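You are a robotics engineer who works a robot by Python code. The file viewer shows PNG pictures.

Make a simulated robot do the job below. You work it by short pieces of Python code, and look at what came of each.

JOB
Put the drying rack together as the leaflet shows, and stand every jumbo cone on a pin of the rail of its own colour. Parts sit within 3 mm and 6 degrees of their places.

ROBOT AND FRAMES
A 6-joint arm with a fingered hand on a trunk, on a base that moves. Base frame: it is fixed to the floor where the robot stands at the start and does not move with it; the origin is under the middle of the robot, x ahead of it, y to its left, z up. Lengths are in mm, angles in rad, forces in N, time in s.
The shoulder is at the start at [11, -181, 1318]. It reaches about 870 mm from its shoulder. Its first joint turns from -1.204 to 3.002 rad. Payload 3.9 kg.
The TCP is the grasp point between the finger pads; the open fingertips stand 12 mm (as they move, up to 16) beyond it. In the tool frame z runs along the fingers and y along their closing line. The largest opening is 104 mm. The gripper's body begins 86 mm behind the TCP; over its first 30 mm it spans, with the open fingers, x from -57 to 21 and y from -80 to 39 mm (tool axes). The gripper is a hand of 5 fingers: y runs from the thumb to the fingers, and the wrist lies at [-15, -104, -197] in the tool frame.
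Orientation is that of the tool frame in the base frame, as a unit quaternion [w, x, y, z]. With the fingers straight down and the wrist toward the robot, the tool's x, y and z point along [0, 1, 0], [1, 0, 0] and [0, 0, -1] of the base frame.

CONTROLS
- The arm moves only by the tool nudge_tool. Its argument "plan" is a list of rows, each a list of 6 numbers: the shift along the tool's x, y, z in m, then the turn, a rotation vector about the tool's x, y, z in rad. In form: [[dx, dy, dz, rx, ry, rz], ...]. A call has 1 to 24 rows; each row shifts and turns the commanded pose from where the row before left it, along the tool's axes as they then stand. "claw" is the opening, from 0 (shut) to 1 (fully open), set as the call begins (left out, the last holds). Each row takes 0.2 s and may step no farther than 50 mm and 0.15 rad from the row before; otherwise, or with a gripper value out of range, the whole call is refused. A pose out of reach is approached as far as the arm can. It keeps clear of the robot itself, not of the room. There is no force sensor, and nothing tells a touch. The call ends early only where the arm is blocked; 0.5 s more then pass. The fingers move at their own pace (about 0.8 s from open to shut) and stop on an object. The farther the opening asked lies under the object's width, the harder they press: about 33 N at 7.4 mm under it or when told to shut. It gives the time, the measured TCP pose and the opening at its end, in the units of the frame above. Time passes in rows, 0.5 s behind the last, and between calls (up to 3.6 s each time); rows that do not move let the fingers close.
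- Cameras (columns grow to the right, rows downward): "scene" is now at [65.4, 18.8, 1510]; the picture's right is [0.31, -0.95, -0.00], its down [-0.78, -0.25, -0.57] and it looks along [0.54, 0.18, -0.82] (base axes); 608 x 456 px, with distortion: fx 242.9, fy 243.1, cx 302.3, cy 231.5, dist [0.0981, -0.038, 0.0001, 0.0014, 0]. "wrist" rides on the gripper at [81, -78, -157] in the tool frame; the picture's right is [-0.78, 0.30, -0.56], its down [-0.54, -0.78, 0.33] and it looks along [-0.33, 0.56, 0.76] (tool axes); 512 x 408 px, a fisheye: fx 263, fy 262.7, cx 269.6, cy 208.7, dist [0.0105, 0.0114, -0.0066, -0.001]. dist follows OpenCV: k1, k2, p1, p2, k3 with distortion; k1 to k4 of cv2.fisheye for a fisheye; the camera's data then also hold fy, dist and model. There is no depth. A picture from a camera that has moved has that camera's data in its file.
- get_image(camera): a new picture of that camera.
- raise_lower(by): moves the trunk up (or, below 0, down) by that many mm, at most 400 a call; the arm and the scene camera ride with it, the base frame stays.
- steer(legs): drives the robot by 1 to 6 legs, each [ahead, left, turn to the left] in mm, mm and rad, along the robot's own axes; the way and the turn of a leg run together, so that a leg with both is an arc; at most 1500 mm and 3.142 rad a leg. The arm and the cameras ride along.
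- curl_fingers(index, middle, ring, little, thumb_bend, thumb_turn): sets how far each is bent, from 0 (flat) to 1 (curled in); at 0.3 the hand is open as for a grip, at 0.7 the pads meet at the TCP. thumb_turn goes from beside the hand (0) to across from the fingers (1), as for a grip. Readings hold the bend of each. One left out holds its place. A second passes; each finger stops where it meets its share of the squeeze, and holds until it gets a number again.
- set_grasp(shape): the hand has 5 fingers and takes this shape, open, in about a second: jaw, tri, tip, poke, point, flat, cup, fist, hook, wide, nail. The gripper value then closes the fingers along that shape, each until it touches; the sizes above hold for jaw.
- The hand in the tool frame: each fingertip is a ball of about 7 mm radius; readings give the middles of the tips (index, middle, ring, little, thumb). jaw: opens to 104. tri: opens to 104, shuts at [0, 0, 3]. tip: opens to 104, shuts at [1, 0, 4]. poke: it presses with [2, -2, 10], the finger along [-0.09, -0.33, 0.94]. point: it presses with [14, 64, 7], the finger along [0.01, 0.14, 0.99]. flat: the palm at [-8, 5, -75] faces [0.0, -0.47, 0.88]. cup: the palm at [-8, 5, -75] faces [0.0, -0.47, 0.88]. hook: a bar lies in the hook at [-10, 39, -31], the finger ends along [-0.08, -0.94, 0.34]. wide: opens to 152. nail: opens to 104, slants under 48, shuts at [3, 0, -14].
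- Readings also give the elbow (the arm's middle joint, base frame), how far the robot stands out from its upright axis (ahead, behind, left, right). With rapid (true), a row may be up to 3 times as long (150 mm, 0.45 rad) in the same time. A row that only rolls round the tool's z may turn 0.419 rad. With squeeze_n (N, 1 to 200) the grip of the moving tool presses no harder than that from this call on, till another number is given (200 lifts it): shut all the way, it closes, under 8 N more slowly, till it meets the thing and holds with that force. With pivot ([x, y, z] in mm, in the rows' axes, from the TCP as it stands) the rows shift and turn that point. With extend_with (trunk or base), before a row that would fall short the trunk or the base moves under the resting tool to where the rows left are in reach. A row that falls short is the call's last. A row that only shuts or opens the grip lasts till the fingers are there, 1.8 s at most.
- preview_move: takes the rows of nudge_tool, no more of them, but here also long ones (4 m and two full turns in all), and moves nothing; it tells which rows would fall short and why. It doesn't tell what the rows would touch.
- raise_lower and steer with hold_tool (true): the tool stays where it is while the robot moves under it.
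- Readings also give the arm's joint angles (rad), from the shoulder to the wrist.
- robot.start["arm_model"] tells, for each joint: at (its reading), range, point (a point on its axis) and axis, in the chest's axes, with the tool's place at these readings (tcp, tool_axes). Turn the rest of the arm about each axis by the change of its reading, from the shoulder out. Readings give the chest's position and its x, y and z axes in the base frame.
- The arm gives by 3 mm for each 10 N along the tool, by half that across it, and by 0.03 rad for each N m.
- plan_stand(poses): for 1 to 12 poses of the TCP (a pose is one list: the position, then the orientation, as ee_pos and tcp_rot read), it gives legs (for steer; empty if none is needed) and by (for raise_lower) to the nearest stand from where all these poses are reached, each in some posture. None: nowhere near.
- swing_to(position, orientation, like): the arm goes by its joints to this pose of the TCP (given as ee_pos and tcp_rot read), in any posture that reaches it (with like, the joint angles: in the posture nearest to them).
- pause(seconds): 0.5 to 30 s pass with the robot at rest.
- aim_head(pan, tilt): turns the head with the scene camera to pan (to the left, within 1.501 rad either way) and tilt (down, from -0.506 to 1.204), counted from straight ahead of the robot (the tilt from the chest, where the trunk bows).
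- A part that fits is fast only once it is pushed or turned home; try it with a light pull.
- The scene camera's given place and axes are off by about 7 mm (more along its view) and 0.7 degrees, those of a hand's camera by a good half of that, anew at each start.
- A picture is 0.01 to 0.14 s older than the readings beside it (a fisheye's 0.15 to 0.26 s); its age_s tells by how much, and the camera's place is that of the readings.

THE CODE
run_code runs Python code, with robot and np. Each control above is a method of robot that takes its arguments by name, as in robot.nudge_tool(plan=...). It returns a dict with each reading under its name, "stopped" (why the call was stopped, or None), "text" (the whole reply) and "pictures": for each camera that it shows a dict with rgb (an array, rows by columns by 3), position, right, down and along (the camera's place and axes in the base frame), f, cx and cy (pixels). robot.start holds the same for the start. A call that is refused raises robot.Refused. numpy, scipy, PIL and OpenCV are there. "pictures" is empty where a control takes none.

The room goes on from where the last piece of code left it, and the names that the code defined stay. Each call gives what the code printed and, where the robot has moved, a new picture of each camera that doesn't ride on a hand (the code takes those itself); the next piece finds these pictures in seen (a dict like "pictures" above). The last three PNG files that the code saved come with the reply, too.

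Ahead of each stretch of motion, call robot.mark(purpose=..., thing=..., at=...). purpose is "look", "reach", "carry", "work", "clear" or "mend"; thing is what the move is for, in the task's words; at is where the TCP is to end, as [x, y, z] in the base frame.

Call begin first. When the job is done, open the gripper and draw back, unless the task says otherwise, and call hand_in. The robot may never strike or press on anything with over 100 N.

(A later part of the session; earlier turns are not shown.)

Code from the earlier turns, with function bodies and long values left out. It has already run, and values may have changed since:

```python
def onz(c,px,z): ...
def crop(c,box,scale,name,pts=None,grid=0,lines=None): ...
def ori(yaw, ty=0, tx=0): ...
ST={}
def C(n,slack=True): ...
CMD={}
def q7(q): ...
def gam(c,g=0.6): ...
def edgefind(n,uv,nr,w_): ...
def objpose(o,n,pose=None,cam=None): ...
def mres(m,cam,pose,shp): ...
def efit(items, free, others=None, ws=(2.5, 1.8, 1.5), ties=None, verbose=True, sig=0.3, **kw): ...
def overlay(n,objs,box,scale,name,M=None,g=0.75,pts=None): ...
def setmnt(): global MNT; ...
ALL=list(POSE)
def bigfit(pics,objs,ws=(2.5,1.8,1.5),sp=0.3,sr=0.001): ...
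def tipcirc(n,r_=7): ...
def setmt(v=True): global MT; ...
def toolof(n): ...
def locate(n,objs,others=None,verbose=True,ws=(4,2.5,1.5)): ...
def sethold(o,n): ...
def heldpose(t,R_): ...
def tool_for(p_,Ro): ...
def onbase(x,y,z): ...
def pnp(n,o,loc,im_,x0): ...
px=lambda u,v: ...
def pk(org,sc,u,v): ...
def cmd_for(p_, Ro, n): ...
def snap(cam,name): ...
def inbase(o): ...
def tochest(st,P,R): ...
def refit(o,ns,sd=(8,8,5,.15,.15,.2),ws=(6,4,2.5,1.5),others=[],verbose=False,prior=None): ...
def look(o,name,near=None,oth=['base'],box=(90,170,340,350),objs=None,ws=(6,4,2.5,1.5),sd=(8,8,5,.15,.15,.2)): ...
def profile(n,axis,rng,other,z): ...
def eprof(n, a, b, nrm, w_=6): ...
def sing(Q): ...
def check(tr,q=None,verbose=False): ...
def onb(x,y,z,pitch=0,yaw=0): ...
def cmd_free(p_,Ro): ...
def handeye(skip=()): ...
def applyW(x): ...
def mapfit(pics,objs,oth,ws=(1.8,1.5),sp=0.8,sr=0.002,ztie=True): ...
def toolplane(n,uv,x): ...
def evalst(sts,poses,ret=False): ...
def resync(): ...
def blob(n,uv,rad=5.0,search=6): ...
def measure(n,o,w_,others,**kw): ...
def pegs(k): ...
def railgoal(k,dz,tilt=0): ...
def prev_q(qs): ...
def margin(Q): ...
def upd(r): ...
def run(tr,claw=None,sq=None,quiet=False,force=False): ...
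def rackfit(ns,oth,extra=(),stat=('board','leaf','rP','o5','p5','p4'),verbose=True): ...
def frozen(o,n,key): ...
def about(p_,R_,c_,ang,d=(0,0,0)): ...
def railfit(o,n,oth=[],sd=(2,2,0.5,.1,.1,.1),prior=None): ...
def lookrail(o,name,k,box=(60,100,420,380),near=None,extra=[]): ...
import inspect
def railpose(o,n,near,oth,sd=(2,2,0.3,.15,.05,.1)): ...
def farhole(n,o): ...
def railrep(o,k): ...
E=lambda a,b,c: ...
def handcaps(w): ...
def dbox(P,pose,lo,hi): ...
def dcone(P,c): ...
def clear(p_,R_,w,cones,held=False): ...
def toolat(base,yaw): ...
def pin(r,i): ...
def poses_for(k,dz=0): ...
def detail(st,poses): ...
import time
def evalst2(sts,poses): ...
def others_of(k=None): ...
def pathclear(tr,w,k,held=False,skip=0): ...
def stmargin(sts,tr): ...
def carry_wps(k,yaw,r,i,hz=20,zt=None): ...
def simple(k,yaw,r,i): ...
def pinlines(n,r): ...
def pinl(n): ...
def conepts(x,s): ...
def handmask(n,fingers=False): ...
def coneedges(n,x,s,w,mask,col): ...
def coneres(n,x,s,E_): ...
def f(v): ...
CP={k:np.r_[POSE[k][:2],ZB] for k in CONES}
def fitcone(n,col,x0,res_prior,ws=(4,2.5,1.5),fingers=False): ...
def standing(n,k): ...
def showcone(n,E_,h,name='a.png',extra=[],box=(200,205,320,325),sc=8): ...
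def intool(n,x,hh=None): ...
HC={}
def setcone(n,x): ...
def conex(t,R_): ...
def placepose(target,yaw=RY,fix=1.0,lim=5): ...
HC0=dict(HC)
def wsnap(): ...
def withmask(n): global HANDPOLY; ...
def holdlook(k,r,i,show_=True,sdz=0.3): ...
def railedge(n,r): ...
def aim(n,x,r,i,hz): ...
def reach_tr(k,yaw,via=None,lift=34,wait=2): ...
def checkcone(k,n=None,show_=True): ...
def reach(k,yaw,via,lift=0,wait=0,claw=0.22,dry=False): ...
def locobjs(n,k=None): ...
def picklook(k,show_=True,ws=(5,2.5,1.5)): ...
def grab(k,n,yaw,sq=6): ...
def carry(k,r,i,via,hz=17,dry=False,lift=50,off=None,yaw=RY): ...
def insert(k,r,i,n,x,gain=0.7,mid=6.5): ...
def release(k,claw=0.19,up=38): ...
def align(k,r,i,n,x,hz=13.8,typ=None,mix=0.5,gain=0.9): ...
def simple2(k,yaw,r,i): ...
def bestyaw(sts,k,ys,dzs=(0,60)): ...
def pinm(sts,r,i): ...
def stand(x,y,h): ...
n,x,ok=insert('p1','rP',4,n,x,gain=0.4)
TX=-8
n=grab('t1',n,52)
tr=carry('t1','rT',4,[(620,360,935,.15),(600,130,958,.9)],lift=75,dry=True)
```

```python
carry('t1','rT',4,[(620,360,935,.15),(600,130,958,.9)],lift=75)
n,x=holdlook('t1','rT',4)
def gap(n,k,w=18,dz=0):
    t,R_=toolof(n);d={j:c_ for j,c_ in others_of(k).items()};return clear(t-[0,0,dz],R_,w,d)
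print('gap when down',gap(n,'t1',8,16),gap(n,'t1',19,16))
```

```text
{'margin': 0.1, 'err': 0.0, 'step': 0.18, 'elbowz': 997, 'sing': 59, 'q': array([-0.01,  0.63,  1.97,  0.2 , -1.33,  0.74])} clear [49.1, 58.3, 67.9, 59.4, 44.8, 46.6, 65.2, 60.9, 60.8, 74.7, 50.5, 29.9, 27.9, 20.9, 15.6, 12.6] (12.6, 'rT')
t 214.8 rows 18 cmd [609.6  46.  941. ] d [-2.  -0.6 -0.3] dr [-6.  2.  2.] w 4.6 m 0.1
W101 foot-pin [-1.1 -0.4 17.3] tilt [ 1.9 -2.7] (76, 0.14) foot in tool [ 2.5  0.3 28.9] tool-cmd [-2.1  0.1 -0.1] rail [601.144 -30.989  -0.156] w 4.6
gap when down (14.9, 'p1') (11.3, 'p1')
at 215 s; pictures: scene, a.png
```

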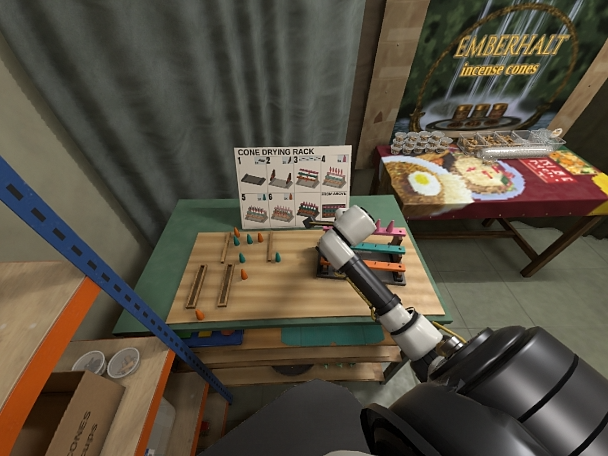

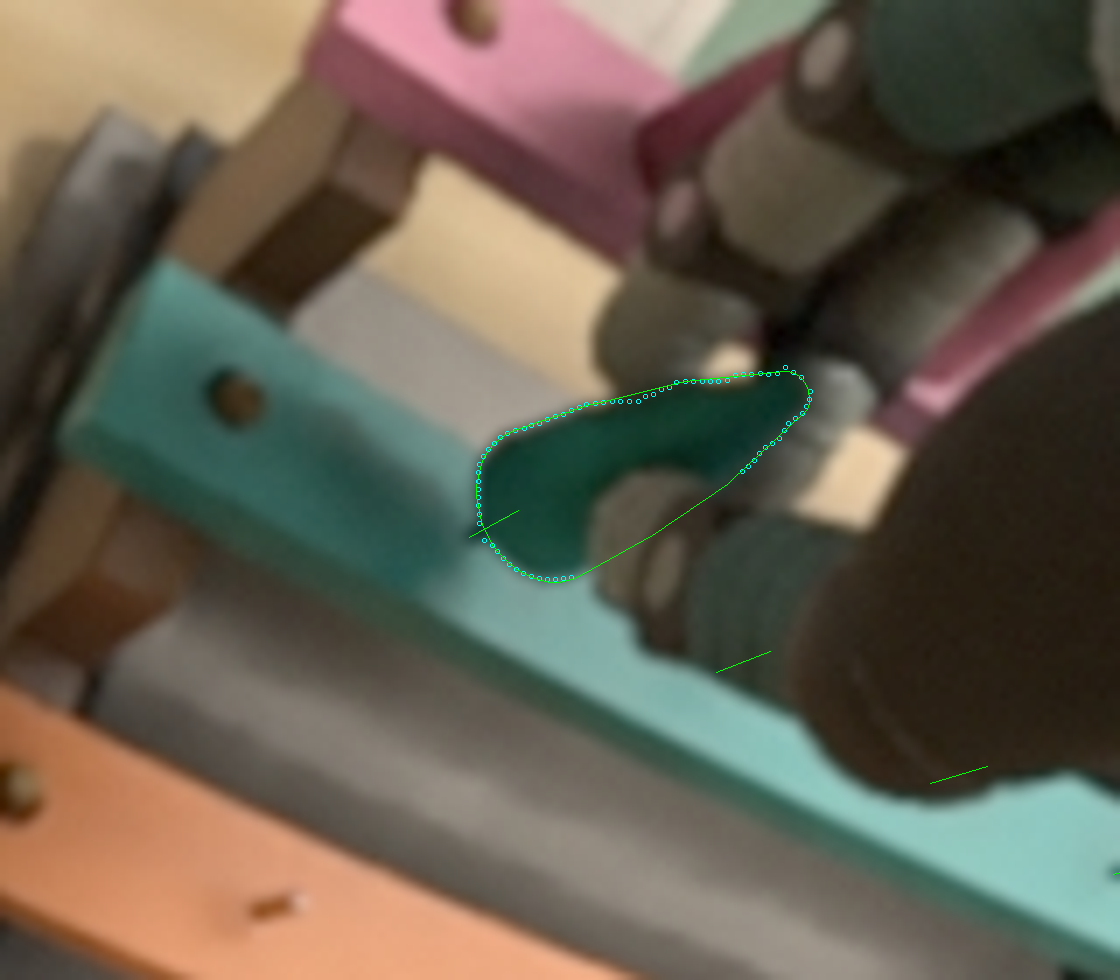

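```python
def place(k,r,i,n,x,typ,gain=0.5):
    e=lambda:np.linalg.norm((x[:3]-pin(r,i))[:2])
    if e()>0.85 or np.linalg.norm(x[3:])>np.radians(4):
        n,x=align(k,r,i,n,x,typ=typ)
        if e()>1.1:print('still off');return n,x,False
    n,x,ok=insert(k,r,i,n,x,gain=gain)
    if ok:
        n0=release(k);crop(gam(C(n0),.7),(120,150,400,380),4,'c.png')
    return n,x,ok
n,x,ok=place('t1','rT',4,n,x,typ=(-1.2,1.6,0));print(ok)
```

```text
t 215.8 rows 4 cmd [611.1  46.2 937.7] d [-0.4 -0.2  1.7] dr [ 1. -2.  0.] w 6.9 m 0.57
W102 foot-pin [ 0.6  1.  13.6] tilt [ 1.  -0.9] (73, 0.12) foot in tool [ 2.5  0.2 28.9] tool-cmd [-0.8  1.6 -0.4] rail [601.233 -30.898  -0.155] w 6.9
still off
False
at 216 s; pictures: scene, a.png
```

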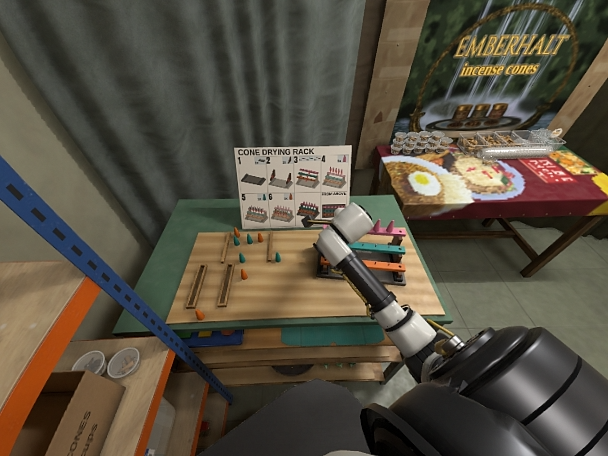

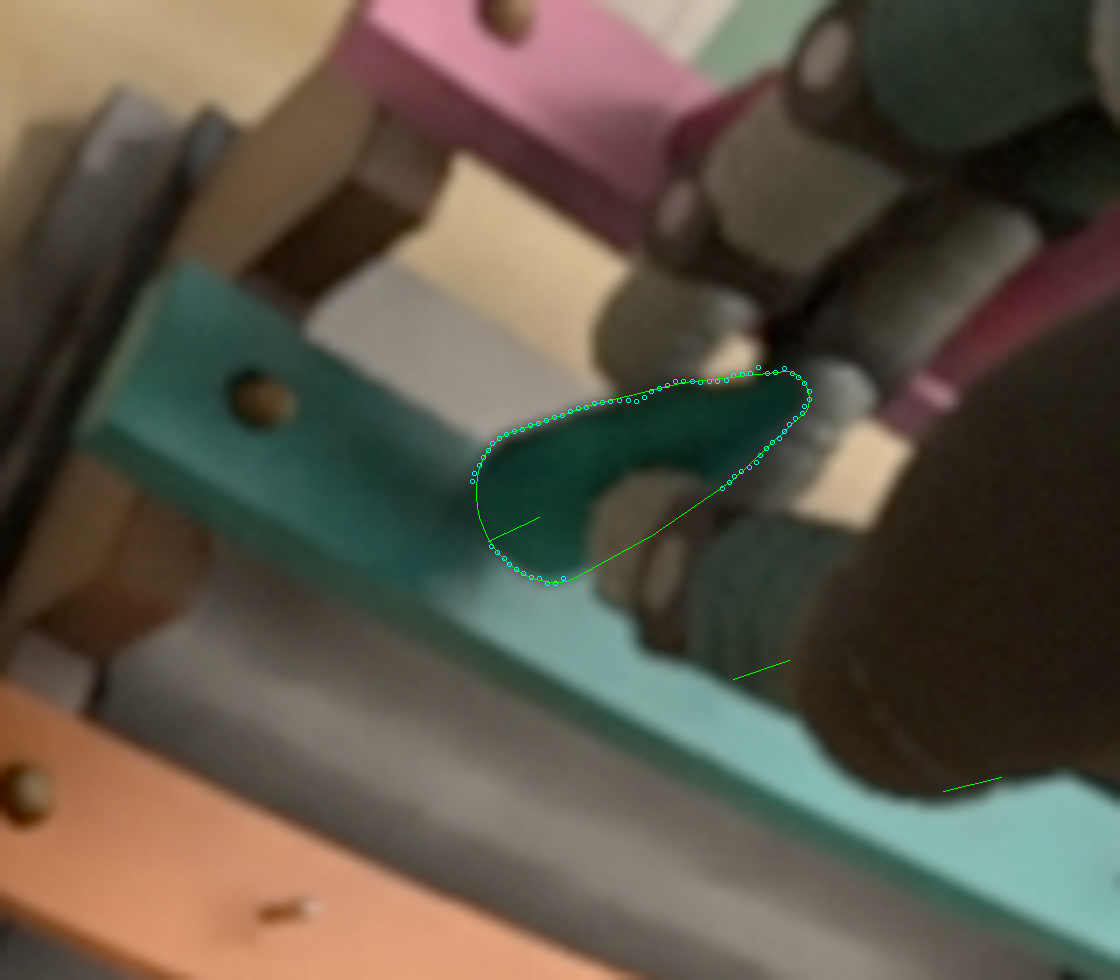

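```python
n,x,ok=insert('t1','rT',4,n,x,gain=0.75);print(ok)
if ok:
    n0=release('t1');crop(gam(C(n0),.7),(120,150,400,380),4,'c.png')
    OFF0=np.array([-0.5,0.4,-0.4])
    for y in(15,25,35):tr=reach('t4',y,via=[(605,130,965,.1),(690,310,925,.9)],dry=True);print(check([toolat(CP['t4'],y)],q=check(tr)['q']),clear(*toolat(CP['t4'],y),22,others_of('t4')))
```

```text
t 217.2 rows 5 cmd [610.5  45.5 930.6] d [-0.9  0.8  1.3] dr [ 0. -1.  0.] w 5.0 m 0.58
W103 foot-pin [0.2 1.1 6.1] tilt [ 2.  -1.7] (69, 0.11) foot in tool [ 3.4  0.4 29.8] tool-cmd [-0.7  1.8  0.2] rail [601.436 -30.757  -0.157] w 5.0
  in-hand shift 1.3 turn 1.3
t 218.2 rows 4 cmd [610.4  45.2 923.9] d [1.3 0.5 3.6] dr [-2. -8.  2.] w 6.9 m 0.56
W104 foot-pin [0.3 1.  1.9] tilt [ 2.1 -1.7] (69, 0.12) foot in tool [ 3.1  0.5 29.6] tool-cmd [-0.6  2.3  2.5] rail [601.537 -30.785  -0.157] w 6.9
True
t 219.7 rows 5 cmd [610.4  45.2 961.9] d [1.2 0.1 0.2] dr [ 1. -2.  3.] w 20.5 m 0.53
W105 t1 on rT 4 [ 0.6  0.2 -0.1] [ 0.1 -0.1] (83, 0.11)
{'margin': 0.2, 'err': 0.0, 'step': 0.22, 'elbowz': 1002, 'sing': 66, 'q': array([ 0.77, -0.07,  0.8 , -0.16, -0.87,  0.19])} clear [13.8, 20.1, 38.0, 52.5, 85.4, 75.1, 69.3, 47.6, 26.9, 13.1, 10.8] (10.8, 't4')
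{'margin': 0.21, 'err': 0.0, 'step': 0.15, 'elbowz': 1091, 'sing': 55, 'q': array([ 0.79, -0.07,  0.65, -0.17, -0.75,  0.22])} (18.7, 'o4')
{'margin': 0.24, 'err': 0.0, 'step': 0.22, 'elbowz': 1002, 'sing': 66, 'q': array([ 0.78, -0.03,  0.81,  0.04, -0.89, -0.07])} clear [13.8, 20.2, 37.9, 53.1, 86.8, 75.2, 69.4, 48.0, 27.2, 13.1, 10.9] (10.9, 't4')
{'margin': 0.25, 'err': 0.0, 'step': 0.15, 'elbowz': 1095, 'sing': 54, 'q': array([ 0.81, -0.03,  0.66,  0.04, -0.77, -0.08])} (18.0, 'o4')
{'margin': 0.28, 'err': 0.0, 'step': 0.24, 'elbowz': 1002, 'sing': 61, 'q': array([ 0.82,  0.  ,  0.78,  0.22, -0.92, -0.32])} clear [13.7, 20.3, 37.8, 53.6, 87.9, 75.4, 69.7, 47.7, 27.4, 13.2, 11.0] (11.0, 't4')
{'margin': 0.28, 'err': 0.0, 'step': 0.16, 'elbowz': 1107, 'sing': 43, 'q': array([ 0.85,  0.  ,  0.62,  0.25, -0.8 , -0.36])} (17.8, 'o4')
at 220 s; pictures: scene, a.png, c.png
```

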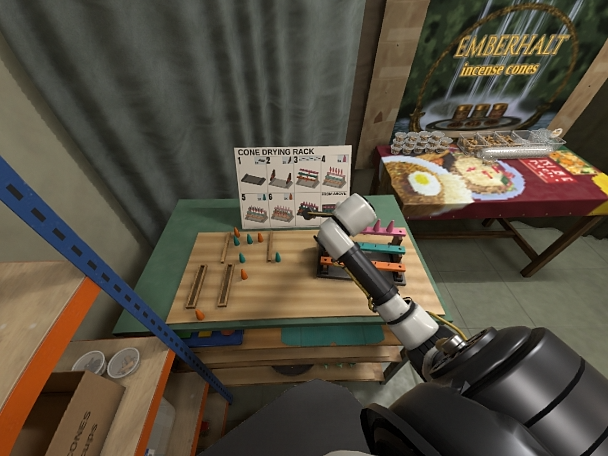

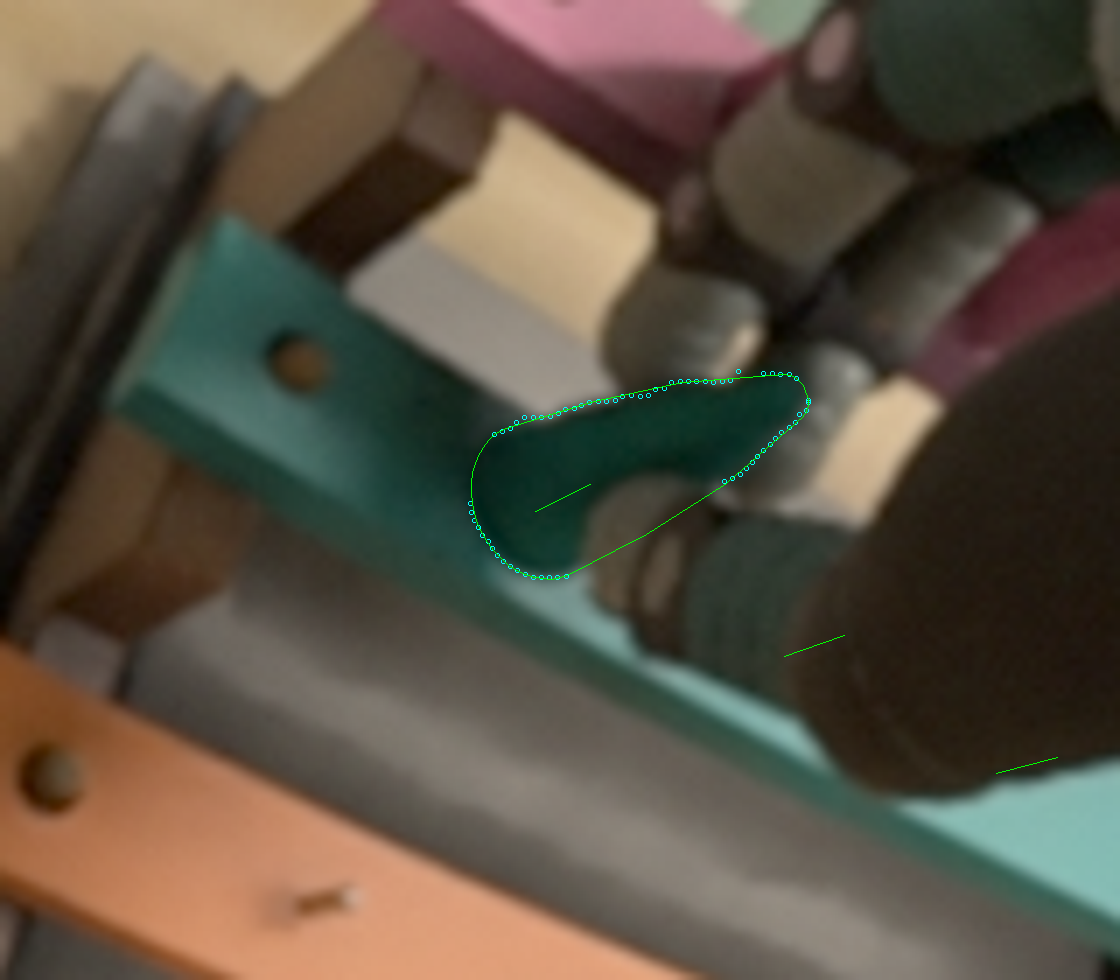

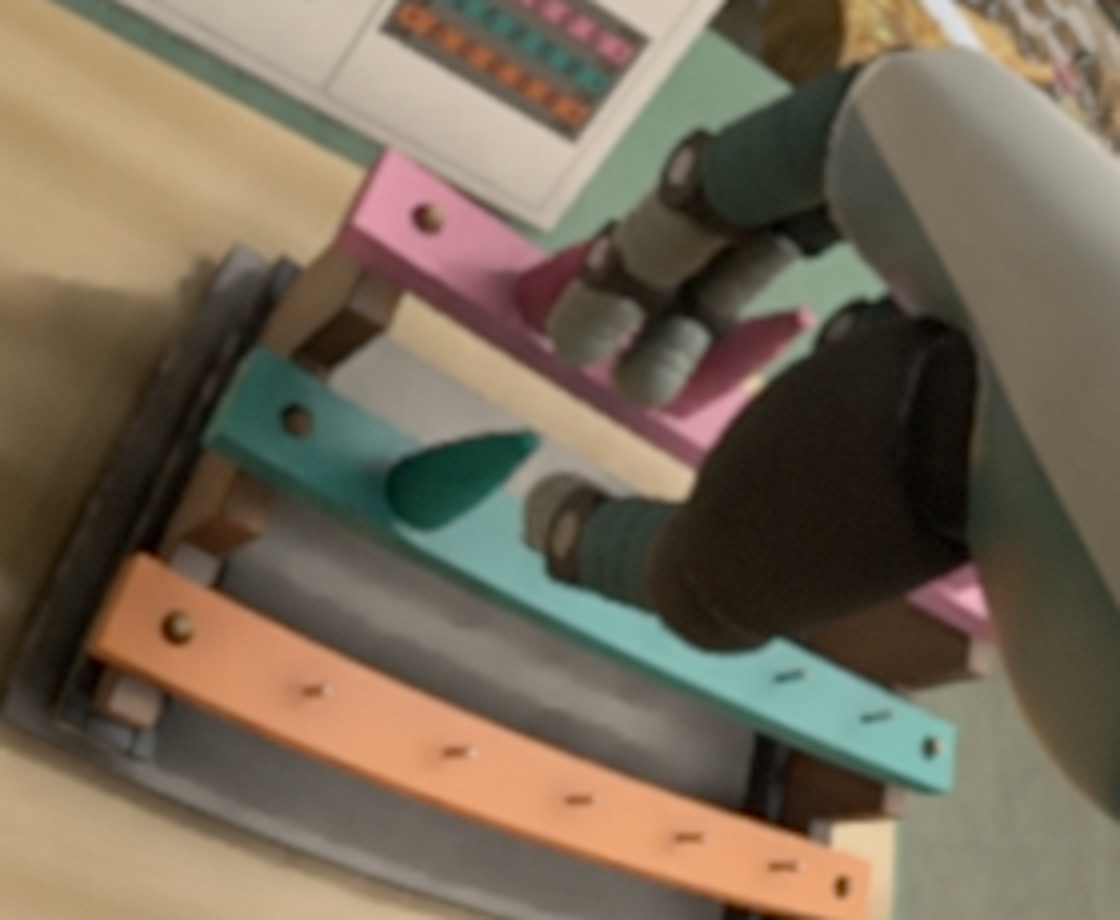

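```python
reach('t4',20,via=[(605,130,965,.1),(690,310,925,.9)])
n=picklook('t4')
```

```text
{'margin': 0.22, 'err': 0.0, 'step': 0.22, 'elbowz': 1002, 'sing': 66, 'q': array([ 0.77, -0.05,  0.81, -0.06, -0.88,  0.06])} clear [13.8, 20.1, 38.0, 52.8, 86.1, 75.1, 69.3, 47.8, 27.0, 13.1, 10.9] (10.9, 't4')
t 223.2 rows 13 cmd [705.9 352.6 867.2] d [ 0.5  0.6 -0.2] dr [-2.  1.  0.] w 22.4 m 0.22
W106 t4 moved [-0.1 -0.1] (69, 0.16) in tool [-1.9 -3.5 32.5] tool-cmd [-0.5  2.3 -1. ] loc 346 0.12
at 223 s; pictures: scene, a.png
```

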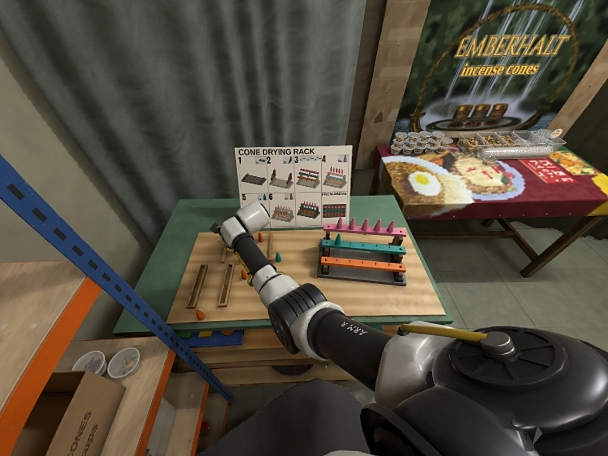

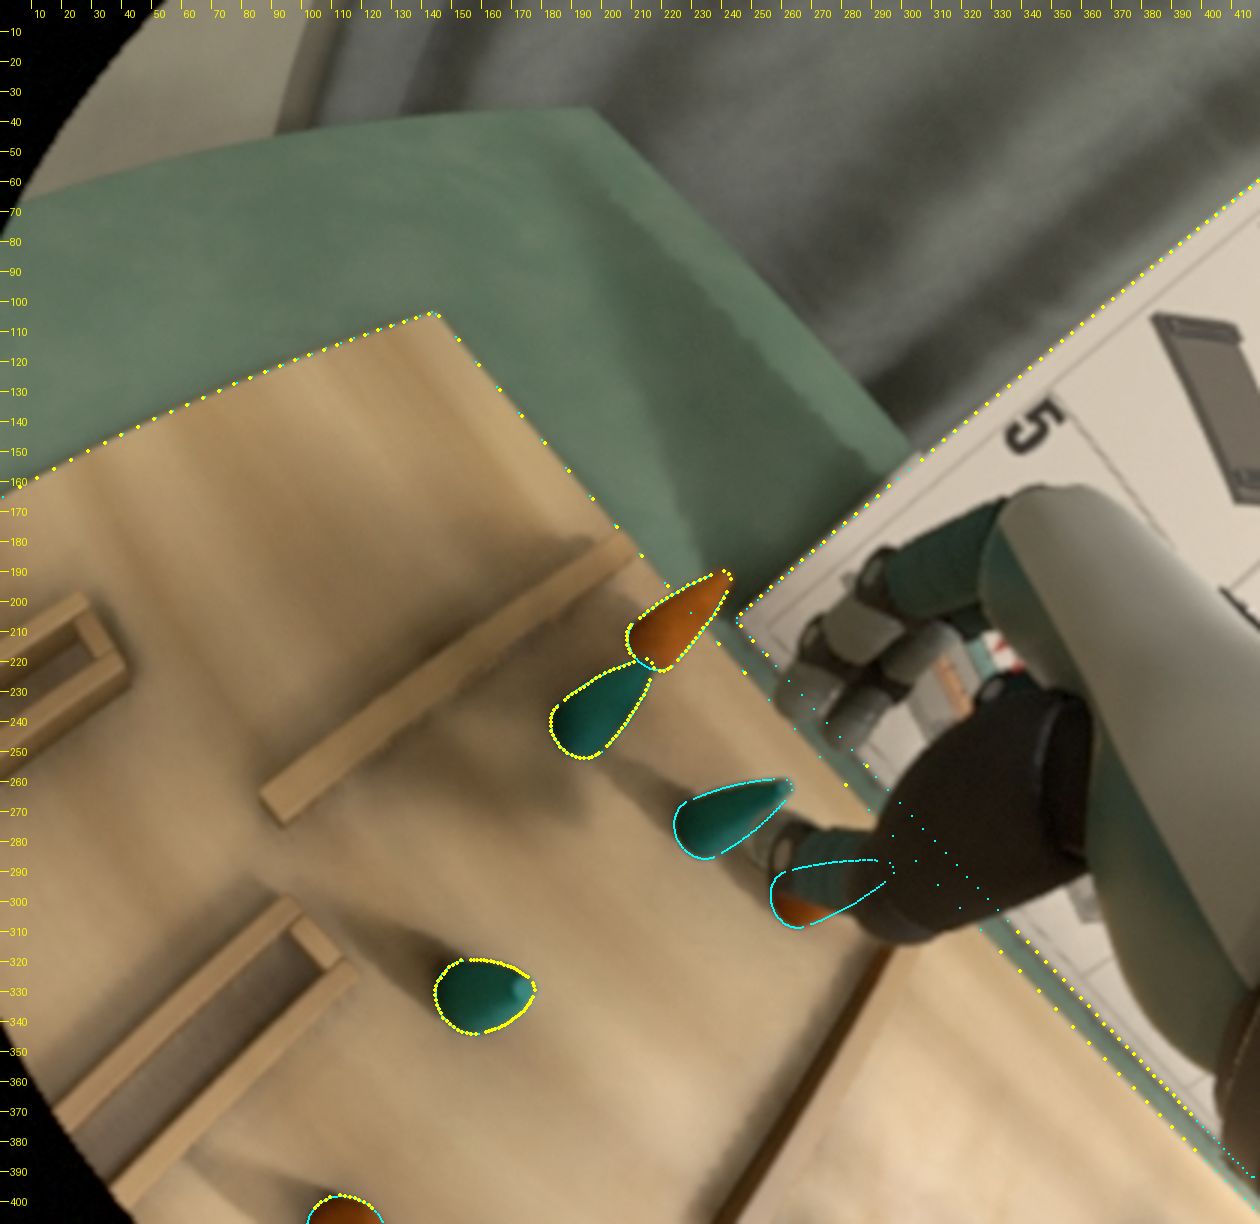

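```python
src=inspect.getsource(grab).replace("off[2]=0.5*(off[2]+(OFF0[2]+off[2])/2)","off=0.55*off+0.45*OFF0");exec(src)
OFF0=np.array([-0.3,0.9,-0.4])
n=grab('t4',n,20)
if not(2<ST['grip_width']<9):raise Exception('grip?')
OFFP=np.array([-1.1,1.6,-0.3])
tr=carry('t4','rT',3,[(680,290,940,.15),(612,110,984,.9),(604,20,984,1)],lift=80,dry=True);print(np.array([t[0] for t in tr]).round())
```

```text
clear (18.5, 'o4')
t 224.3 rows 4 cmd [705.7 351.1 837.5] d [-0.  -0.2 -1.2] dr [-2.  1.  0.] w 22.4 m 0.22
t 225.4 w 7.4 tips [[9.5, 14.1, 4.5], [-9.4, 7.3, 3.6], [-23.8, -7.9, -58.2], [-36.1, -7.5, -63.6], [0.2, -9.8, 1.0]] d [-0.  -0.3 -1.3]
W107 shift [0.7 0.8 0.2] tilt [ 1.  -0.7] (76, 0.14) grip pt [1.1 1.9 3.3] foot [ 1.5 -1.1 28.1] tool-cmd [-0.2  0.7 -0.8]
{'margin': 0.22, 'err': 0.0, 'step': 0.29, 'elbowz': 1010, 'sing': 40, 'q': array([-0.13,  0.85,  1.98,  0.35, -1.24,  0.87])} clear [18.8, 21.0, 25.3, 33.1, 46.9, 69.8, 76.4, 85.5, 63.2, 45.2, 29.9, 12.1, 14.5, 17.5, 14.3, 12.0] (12.0, 'rT')
[[706. 351. 848.]
 [706. 351. 868.]
 [705. 349. 897.]
 [698. 332. 923.]
 [684. 299. 936.]
 [670. 264. 946.]
 [657. 229. 955.]
 [643. 193. 964.]
 [630. 158. 972.]
 [618. 122. 980.]
 [610.  84. 984.]
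 [606.  46. 984.]
 [605.  17. 976.]
 [606.   7. 956.]
 [606.   6. 943.]
 [606.   6. 940.]]
at 225 s; pictures: scene, b.png
```

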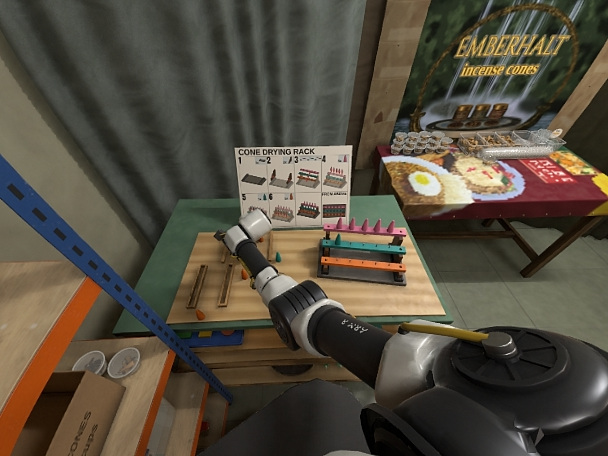

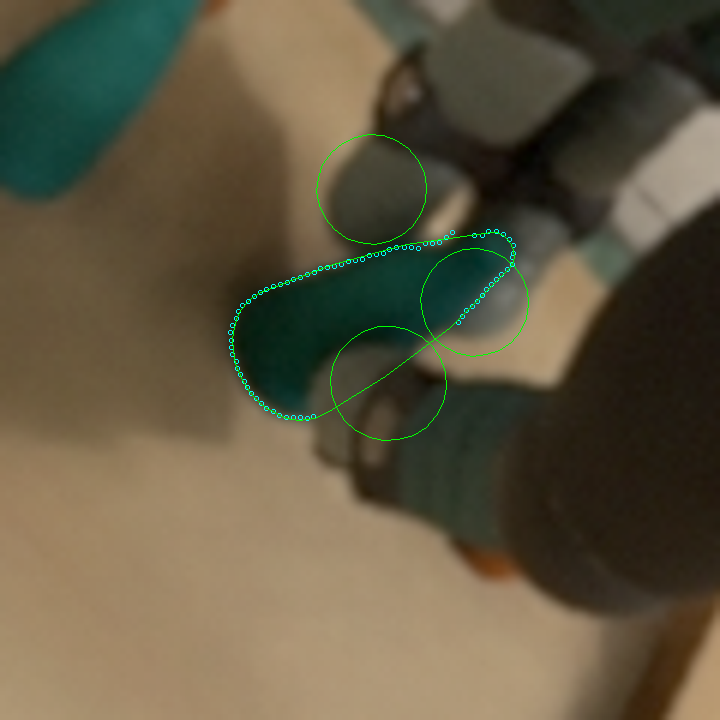

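```python
def regrip_look(k):
    n=wsnap();locate(n,locobjs(n,k),others=ALL,verbose=False,ws=(4,2.5,1.5))
    x0=np.r_[CP[k],0,0]
    x,E_,h,q=fitcone(n,k[0],x0,lambda x:(x-x0-[0,0,9*np.hypot(x[3],x[4]),0,0])/[2,2,.1,.08,.08],ws=(5,4,2.5,1.5))
    setcone(n,x);HC0.update(HC)
    print(n,'shift',(x[:3]-x0[:3]).round(1),'tilt',np.degrees(x[3:]).round(1),q,'grip pt',intool(n,x).round(1),'foot',HC['b'].round(1),'tool-cmd',(toolof(n)[0]-CMD['p']).round(1),ST['fingertips'])
    showcone(n,E_,h,name='b.png',extra=tipcirc(n),sc=6)
    return n
upd(robot.pause(seconds=0.5));n=regrip_look('t4')
```

```text
W108 shift [2.2 1.5 0.1] tilt [ 0.1 -0.5] (81, 0.1) grip pt [1.6 3.8 3.4] foot [ 1.6  0.6 28.2] tool-cmd [-0.2  0.8 -1.1] [[7.9, 12.2, 3.8], [-9.0, 5.4, 3.2], [-25.2, -6.6, -60.7], [-35.1, -6.8, -67.0], [-0.4, -11.1, 2.6]]
at 226 s; pictures: scene, b.png
```

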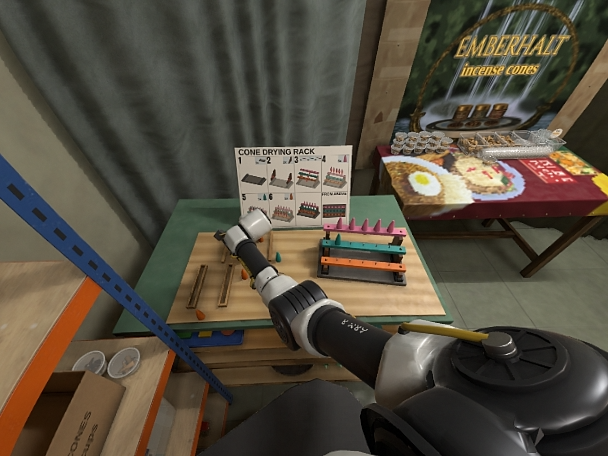

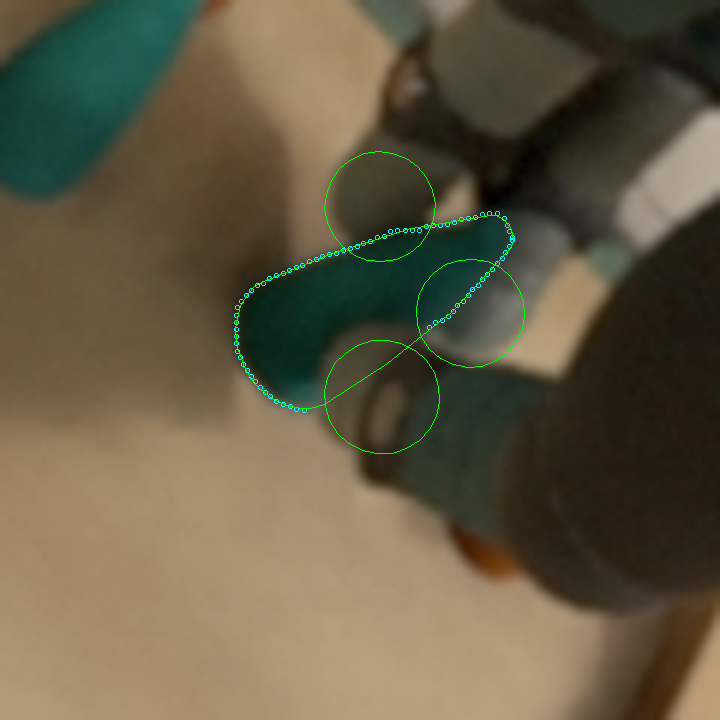

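```python
carry('t4','rT',3,[(680,290,940,.15),(610,110,984,.9),(603,20,984,1)],lift=80)
n,x=holdlook('t4','rT',3);print(ST['fingertips'],'gap when down',gap(n,'t4',8,16),gap(n,'t4',19,16))
```

```text
{'margin': 0.22, 'err': 0.0, 'step': 0.29, 'elbowz': 1009, 'sing': 38, 'q': array([-0.16,  0.88,  1.99,  0.36, -1.21,  0.9 ])} clear [18.8, 21.0, 25.3, 33.1, 46.9, 70.0, 76.2, 85.2, 63.8, 46.4, 30.3, 12.4, 14.6, 19.1, 14.6, 11.8] (11.8, 'rT')
t 230.5 rows 18 cmd [604.5   6.2 940.3] d [-0.   0.6  0.8] dr [ 1.  6. -0.] w 5.4 m 0.22
W109 foot-pin [ 0.3  0.8 17.4] tilt [ 1.5 -2.8] (80, 0.12) foot in tool [ 2.2  0.8 28.2] tool-cmd [-1.   1.7  0.1] rail [601.479 -30.831  -0.157] w 5.4
[[8.8, 10.8, 4.2], [-9.0, 5.4, 3.2], [-25.6, -5.2, -64.4], [-36.3, -5.6, -68.7], [-1.0, -11.0, 2.9]] gap when down (12.5, 'p2') (9.2, 'rP')
at 231 s; pictures: scene, a.png
```

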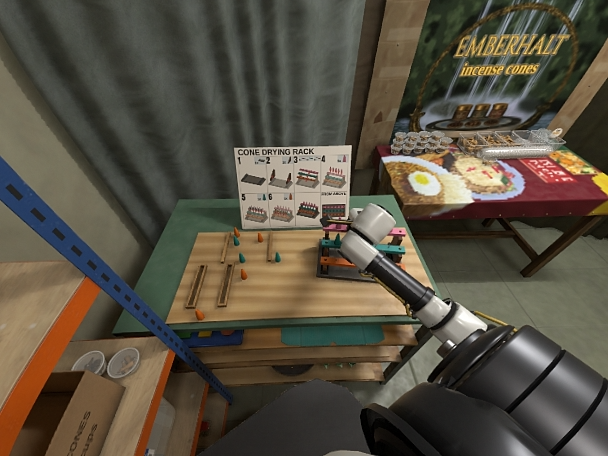

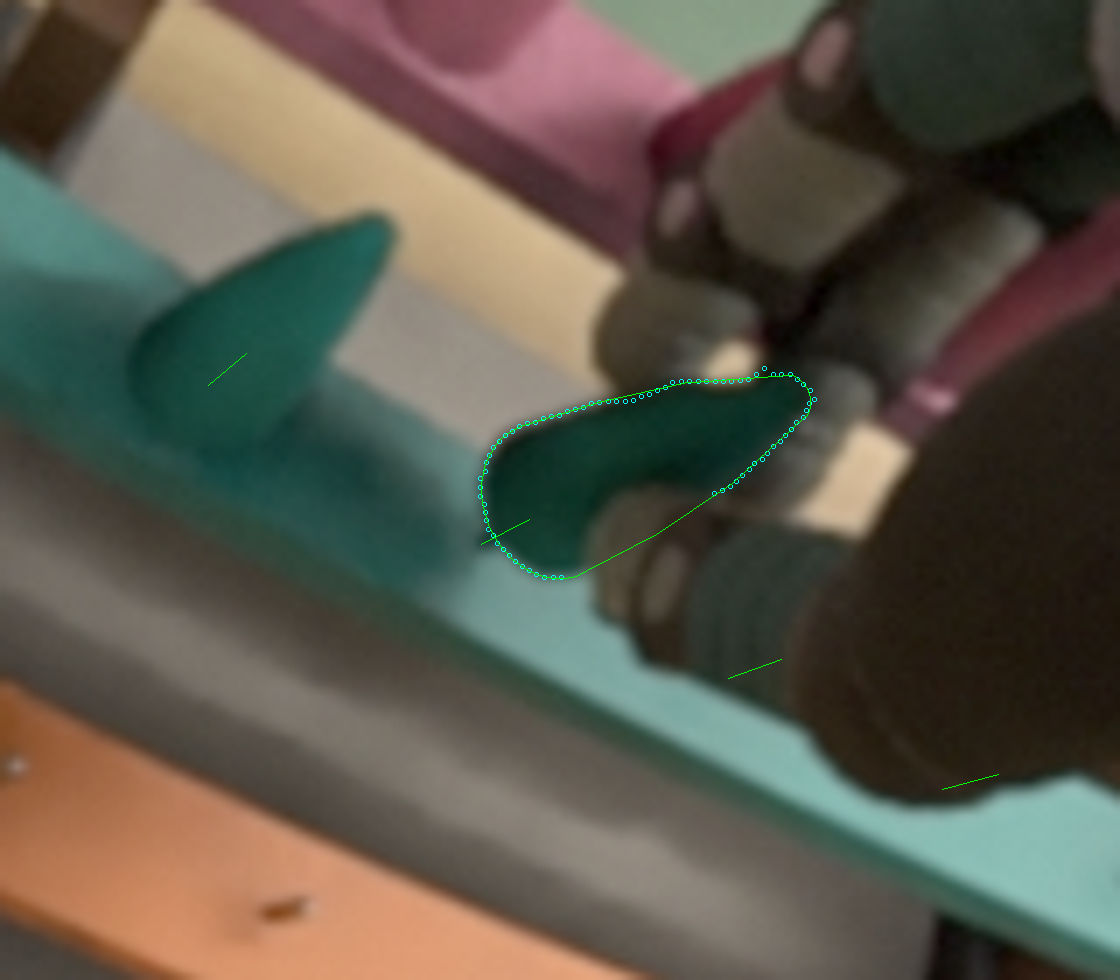

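```python
n,x,ok=insert('t4','rT',3,n,x,gain=0.85);print(ok)
if ok:
    n0=release('t4');crop(gam(C(n0),.7),(120,150,400,380),4,'c.png')
YS=dict(t3=(55,60,70,80),t2=(30,45,60,75,90),t5=(0,15,30,45,60),o1=(45,60,75,90,105,120),o2=(30,45,60,75,90),o3=(0,15,30,45,60),o4=(0,15,30,45),o5=(75,90,105))
sts=[(x,y,h,z) for z in(1303,1260) for x in(-40,-10,20,50,80) for y in(100,150,195) for h in np.round(np.arange(0.1,1.25,0.1),2)]
t0=time.time();B={k:bestyaw(sts,k,YS[k],dzs=(0,45)) for k in YS}
PINS=[('rT',i) for i in range(3)]+[('rO',i) for i in range(5)];Pm={q:pinm(sts,*q) for q in PINS};print(time.time()-t0)
for k in YS:
    j=np.argsort(-B[k][0])[:5];print(k,[(sts[a],round(B[k][0][a],2),B[k][1][a]) for a in j],(B[k][0]>.06).sum())
```

```text
t 231.9 rows 6 cmd [604.2   5.5 929.4] d [-1.1  1.7  0.2] dr [ 1.  6. -2.] w 7.0 m 0.53
W110 foot-pin [0.7 0.6 6.5] tilt [ 2.  -3.2] (65, 0.13) foot in tool [ 2.2  0.9 28.6] tool-cmd [-0.4  2.2  0.5] rail [601.484 -30.838  -0.158] w 7.0
  in-hand shift 0.4 turn 0.7
t 233.1 rows 4 cmd [603.9   5.3 922.3] d [0.7 1.3 3.1] dr [ 0.  3. -0.] w 5.9 m 0.56
W111 foot-pin [0.7 0.5 1.2] tilt [ 1.4 -0.7] (58, 0.11) foot in tool [ 2.2  0.1 28.5] tool-cmd [0.5 2.3 2.3] rail [601.482 -30.682  -0.158] w 5.9
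True
t 234.6 rows 5 cmd [603.9   5.3 960.3] d [-0.8  1.4 -0.4] dr [ 1.  6. -2.] w 22.0 m 0.48
W112 t4 on rT 3 [ 0.9 -0.1  0.5] [0.1 0.1] (83, 0.13)
15.9510977268219
t3 [((80, 150, np.float64(0.9), 1260), np.float64(0.5), np.int64(60)), ((80, 100, np.float64(1.0), 1260), np.float64(0.5), np.int64(55)), ((80, 195, np.float64(0.9), 1260), np.float64(0.49), np.int64(55)), ((80, 150, np.float64(1.0), 1260), np.float64(0.49), np.int64(55)), ((80, 195, np.float64(0.8), 1260), np.float64(0.48), np.int64(60))] 162
t2 [((-40, 100, np.float64(1.0), 1260), np.float64(0.52), np.int64(30)), ((-10, 150, np.float64(0.9), 1260), np.float64(0.52), np.int64(45)), ((-10, 100, np.float64(1.0), 1260), np.float64(0.51), np.int64(45)), ((-40, 195, np.float64(0.9), 1260), np.float64(0.51), np.int64(30)), ((-40, 150, np.float64(1.0), 1260), np.float64(0.51), np.int64(30))] 255
t5 [((-40, 195, np.float64(0.6), 1260), np.float64(0.5), np.int64(45)), ((-40, 100, np.float64(1.0), 1303), np.float64(0.5), np.int64(0)), ((-10, 195, np.float64(0.6), 1260), np.float64(0.5), np.int64(45)), ((-40, 150, np.float64(0.7), 1260), np.float64(0.5), np.int64(45)), ((-40, 100, np.float64(0.8), 1260), np.float64(0.5), np.int64(45))] 260
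o1 [((-40, 150, np.float64(1.1), 1303), np.float64(0.5), np.int64(105)), ((-10, 100, np.float64(1.2), 1303), np.float64(0.49), np.int64(105)), ((-40, 100, np.float64(1.2), 1303), np.float64(0.48), np.int64(90)), ((-40, 195, np.float64(1.0), 1303), np.float64(0.47), np.int64(105)), ((20, 100, np.float64(1.2), 1303), np.float64(0.46), np.int64(120))] 150
o2 [((-40, 150, np.float64(0.8), 1260), np.float64(0.5), np.int64(75)), ((20, 195, np.float64(0.8), 1303), np.float64(0.5), np.int64(90)), ((-10, 100, np.float64(0.9), 1260), np.float64(0.49), np.int64(75)), ((20, 150, np.float64(0.9), 1303), np.float64(0.49), np.int64(90)), ((-10, 195, np.float64(0.8), 1303), np.float64(0.49), np.int64(75))] 241
o3 [((50, 195, np.float64(1.0), 1260), np.float64(0.53), np.int64(0)), ((50, 150, np.float64(1.0), 1260), np.float64(0.53), np.int64(15)), ((80, 150, np.float64(1.0), 1260), np.float64(0.53), np.int64(30)), ((80, 150, np.float64(1.1), 1260), np.float64(0.53), np.int64(0)), ((80, 100, np.float64(1.1), 1260), np.float64(0.52), np.int64(15))] 143
o4 [((20, 150, np.float64(0.9), 1260), np.float64(0.54), np.int64(15)), ((20, 100, np.float64(1.0), 1260), np.float64(0.53), np.int64(15)), ((50, 100, np.float64(1.1), 1303), np.float64(0.53), np.int64(0)), ((50, 100, np.float64(1.0), 1260), np.float64(0.52), np.int64(15)), ((-10, 195, np.float64(0.9), 1260), np.float64(0.52), np.int64(0))] 238
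o5 [((80, 100, np.float64(0.6), 1260), np.float64(0.17), np.int64(75)), ((80, 100, np.float64(0.5), 1260), np.float64(0.15), np.int64(75)), ((80, 100, np.float64(0.7), 1303), np.float64(0.12), np.int64(75)), ((80, 100, np.float64(0.7), 1260), np.float64(0.12), np.int64(75)), ((80, 150, np.float64(0.6), 1260), np.float64(0.1), np.int64(75))] 12
at 235 s; pictures: scene, a.png, c.png
```

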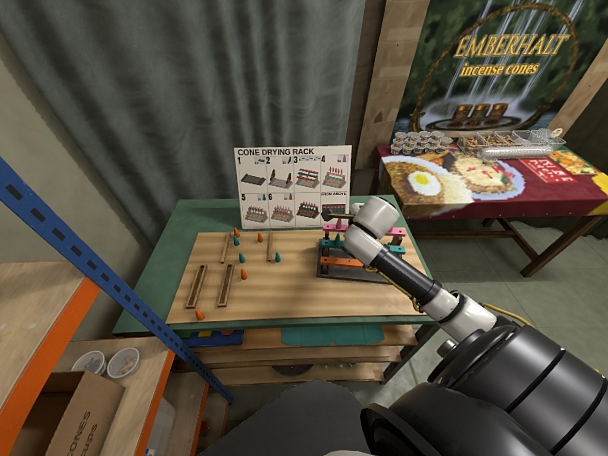

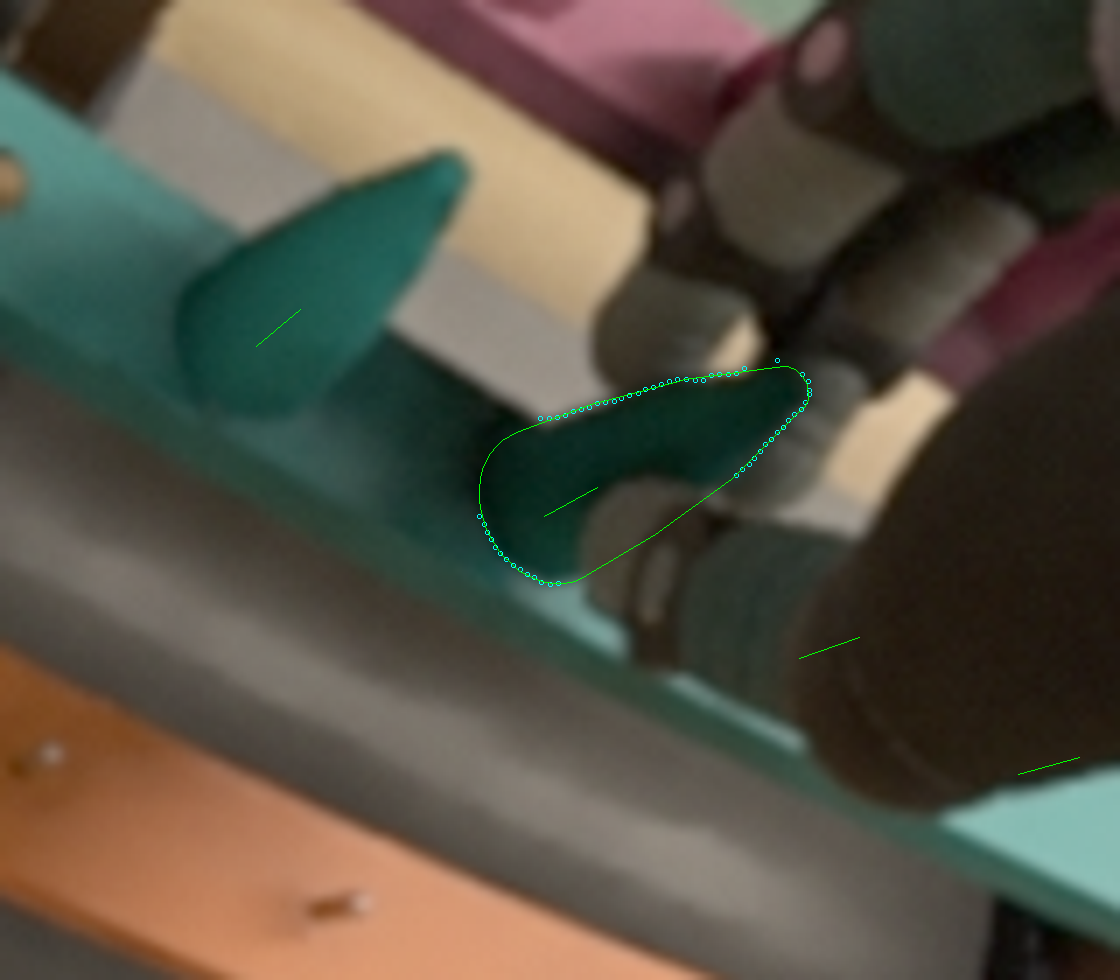

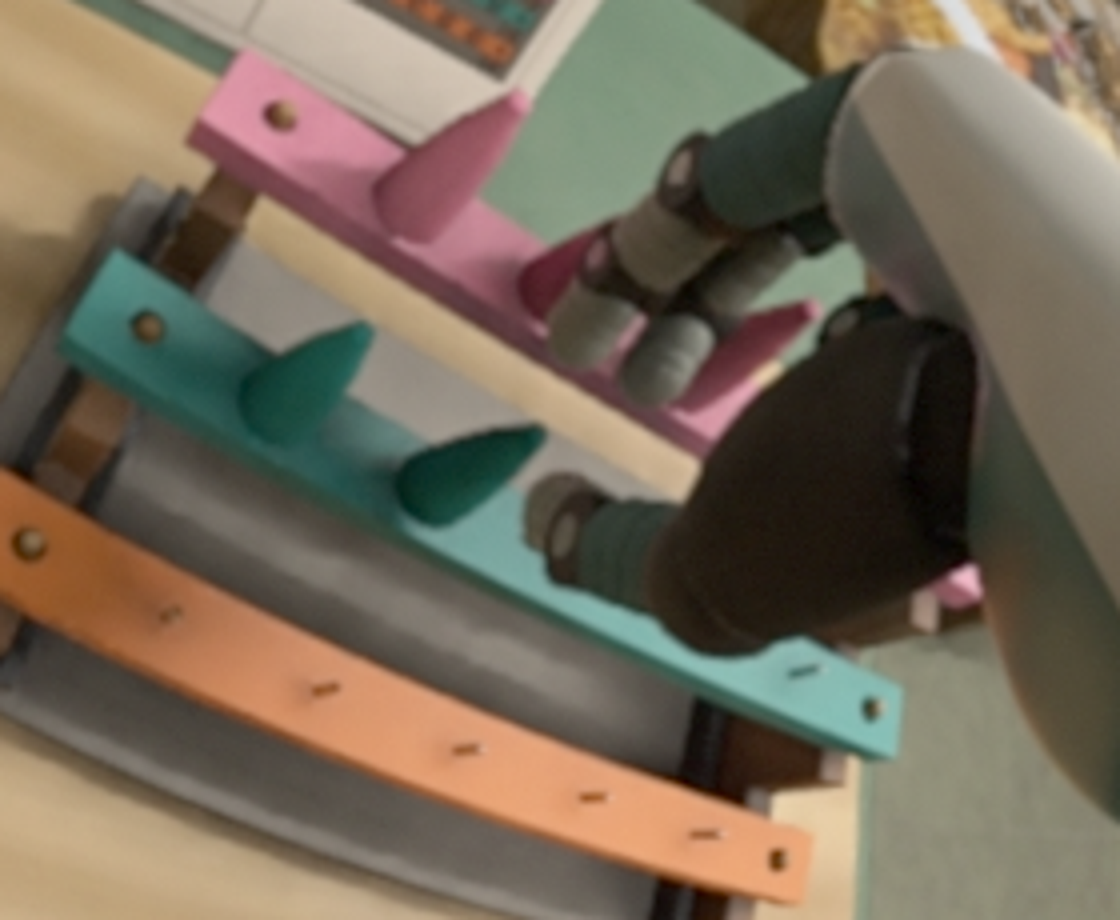

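```python
print(onz(C('W63'),[[20,382],[150,369],[280,327]],804.5).round(),robot.start['stands out'],ST['stands out'])
print([(n_,C(n_)['st']['robot x, y, heading'],C(n_)['st']['stands out']) for n_ in('W0','W3','W5','W19','W33','W63','W93')])
sts=[(x,y,h,1303) for x in(-60,-30,0,30,55,80) for y in(-50,0,50,100,150,195) for h in np.round(np.arange(0.1,1.05,0.075),3)]
B={k:bestyaw(sts,k,YS[k],dzs=(0,45)) for k in YS};Pm={q:pinm(sts,*q) for q in PINS}
SA=np.array(sts);st_now=np.array([9.5,194.2,0.508,1303])
cost=lambda a,b:np.where((np.abs(a[:,None,:3]-b[None,:,:3]).sum(2))<1e-6,0,1+np.linalg.norm(a[:,None,:2]-b[None,:,:2],axis=2)/400+np.abs(a[:,None,2]-b[None,:,2])/1.0)
CM=cost(SA,SA)
def solve(groups,thr=0.06):
    cur={(frozenset(),frozenset()):(cost(st_now[None],SA)[0],[[] for _ in sts])}
    for ks,pins in groups:
        for step in range(len(ks)):
            nxt={}
            for (dk,dp),(c_,hist) in cur.items():
                T=c_[:,None]+CM;a1=T.argmin(0);c1=T.min(0)
                for k in ks:
                    if k in dk:continue
                    c2=np.where(B[k][0]>thr,c1+0.3*np.clip(0.2-B[k][0],0,1),1e3);T2=c2[:,None]+CM;a2=T2.argmin(0);c3=T2.min(0)
                    for q in pins:
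                        if q in dp:continue
                        c4=np.where(Pm[q]>thr,c3+0.5*np.clip(0.2-Pm[q],0,1),1e3);key=(dk|{k},dp|{q})
                        if key not in nxt:nxt[key]=(np.full(len(sts),999.),[None]*len(sts))
                        cc,hh=nxt[key]
                        for j in np.where(c4<cc)[0]:cc[j]=c4[j];hh[j]=hist[a1[a2[j]]]+[(k,a2[j],q,j)]
            cur=nxt
    (c_,hist),=cur.values();j=c_.argmin();print(c_[j])
    for k,a,q,b in hist[j]:print(k,SA[a,:3],B[k][0][a].round(2),B[k][1][a],'->',q,SA[b,:3],Pm[q][b].round(2))
solve([(['t2','t3','t5'],PINS[:3]),(['o1','o2','o3','o4','o5'],PINS[3:])])
j=np.argsort(-B['o5'][0])[:12];print([(SA[a,:3].tolist(),round(B['o5'][0][a],2),int(B['o5'][1][a])) for a in j])
```

```text
[[ 399.   19.  804.]
 [ 396.  -80.  804.]
 [ 400. -211.  804.]] [461.0, 284.0, 284.0, 533.0] [465.0, 287.0, 284.0, 508.0]
[('W0', [-0.9, 1.9, 0.003], [461.0, 284.0, 284.0, 533.0]), ('W3', [1.1, 193.5, 0.547], [661.0, 307.0, 295.0, 285.0]), ('W5', [1.1, 193.5, 0.547], [662.0, 307.0, 295.0, 285.0]), ('W19', [21.6, 177.5, 0.539], [427.0, 311.0, 289.0, 776.0]), ('W33', [52.1, 81.0, 0.321], [512.0, 319.0, 284.0, 622.0]), ('W63', [-2.4, 190.9, 0.226], [413.0, 309.0, 284.0, 506.0]), ('W93', [9.5, 194.2, 0.508], [658.0, 287.0, 284.0, 284.0])]
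6.472868716477763
t3 [ 55.    195.      0.475] 0.1 55 -> ('rT', 0) [-60.    195.      0.475] 0.06
t2 [-60.    195.      0.475] 0.18 30 -> ('rT', 1) [-60.    195.      0.475] 0.22
t5 [-60.    195.      0.475] 0.34 30 -> ('rT', 2) [-60.    195.      0.475] 0.32
o2 [-60.    195.      0.475] 0.22 60 -> ('rO', 2) [-60.    195.      0.475] 0.28
o1 [-60.   195.     0.55] 0.07 105 -> ('rO', 3) [-60.   195.     0.55] 0.25
o3 [ 80.   150.     0.55] 0.06 30 -> ('rO', 4) [ 80.   150.     0.55] 0.23
o4 [ 80.   150.     0.55] 0.23 45 -> ('rO', 0) [80.    50.     0.475] 0.14
o5 [80.    50.     0.475] 0.08 75 -> ('rO', 1) [80.    50.     0.475] 0.16
[([80.0, -50.0, 0.7], np.float64(0.26), 75), ([80.0, -50.0, 0.775], np.float64(0.26), 75), ([80.0, -50.0, 0.625], np.float64(0.25), 75), ([80.0, 0.0, 0.7], np.float64(0.22), 75), ([80.0, 0.0, 0.625], np.float64(0.22), 75), ([80.0, -50.0, 0.55], np.float64(0.21), 75), ([80.0, -50.0, 0.85], np.float64(0.21), 75), ([80.0, 0.0, 0.775], np.float64(0.21), 75), ([55.0, -50.0, 0.85], np.float64(0.19), 75), ([55.0, -50.0, 0.775], np.float64(0.19), 75), ([80.0, 0.0, 0.55], np.float64(0.19), 75), ([80.0, 50.0, 0.7], np.float64(0.18), 75)]
at 235 s; pictures: none, as the robot has not moved
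```

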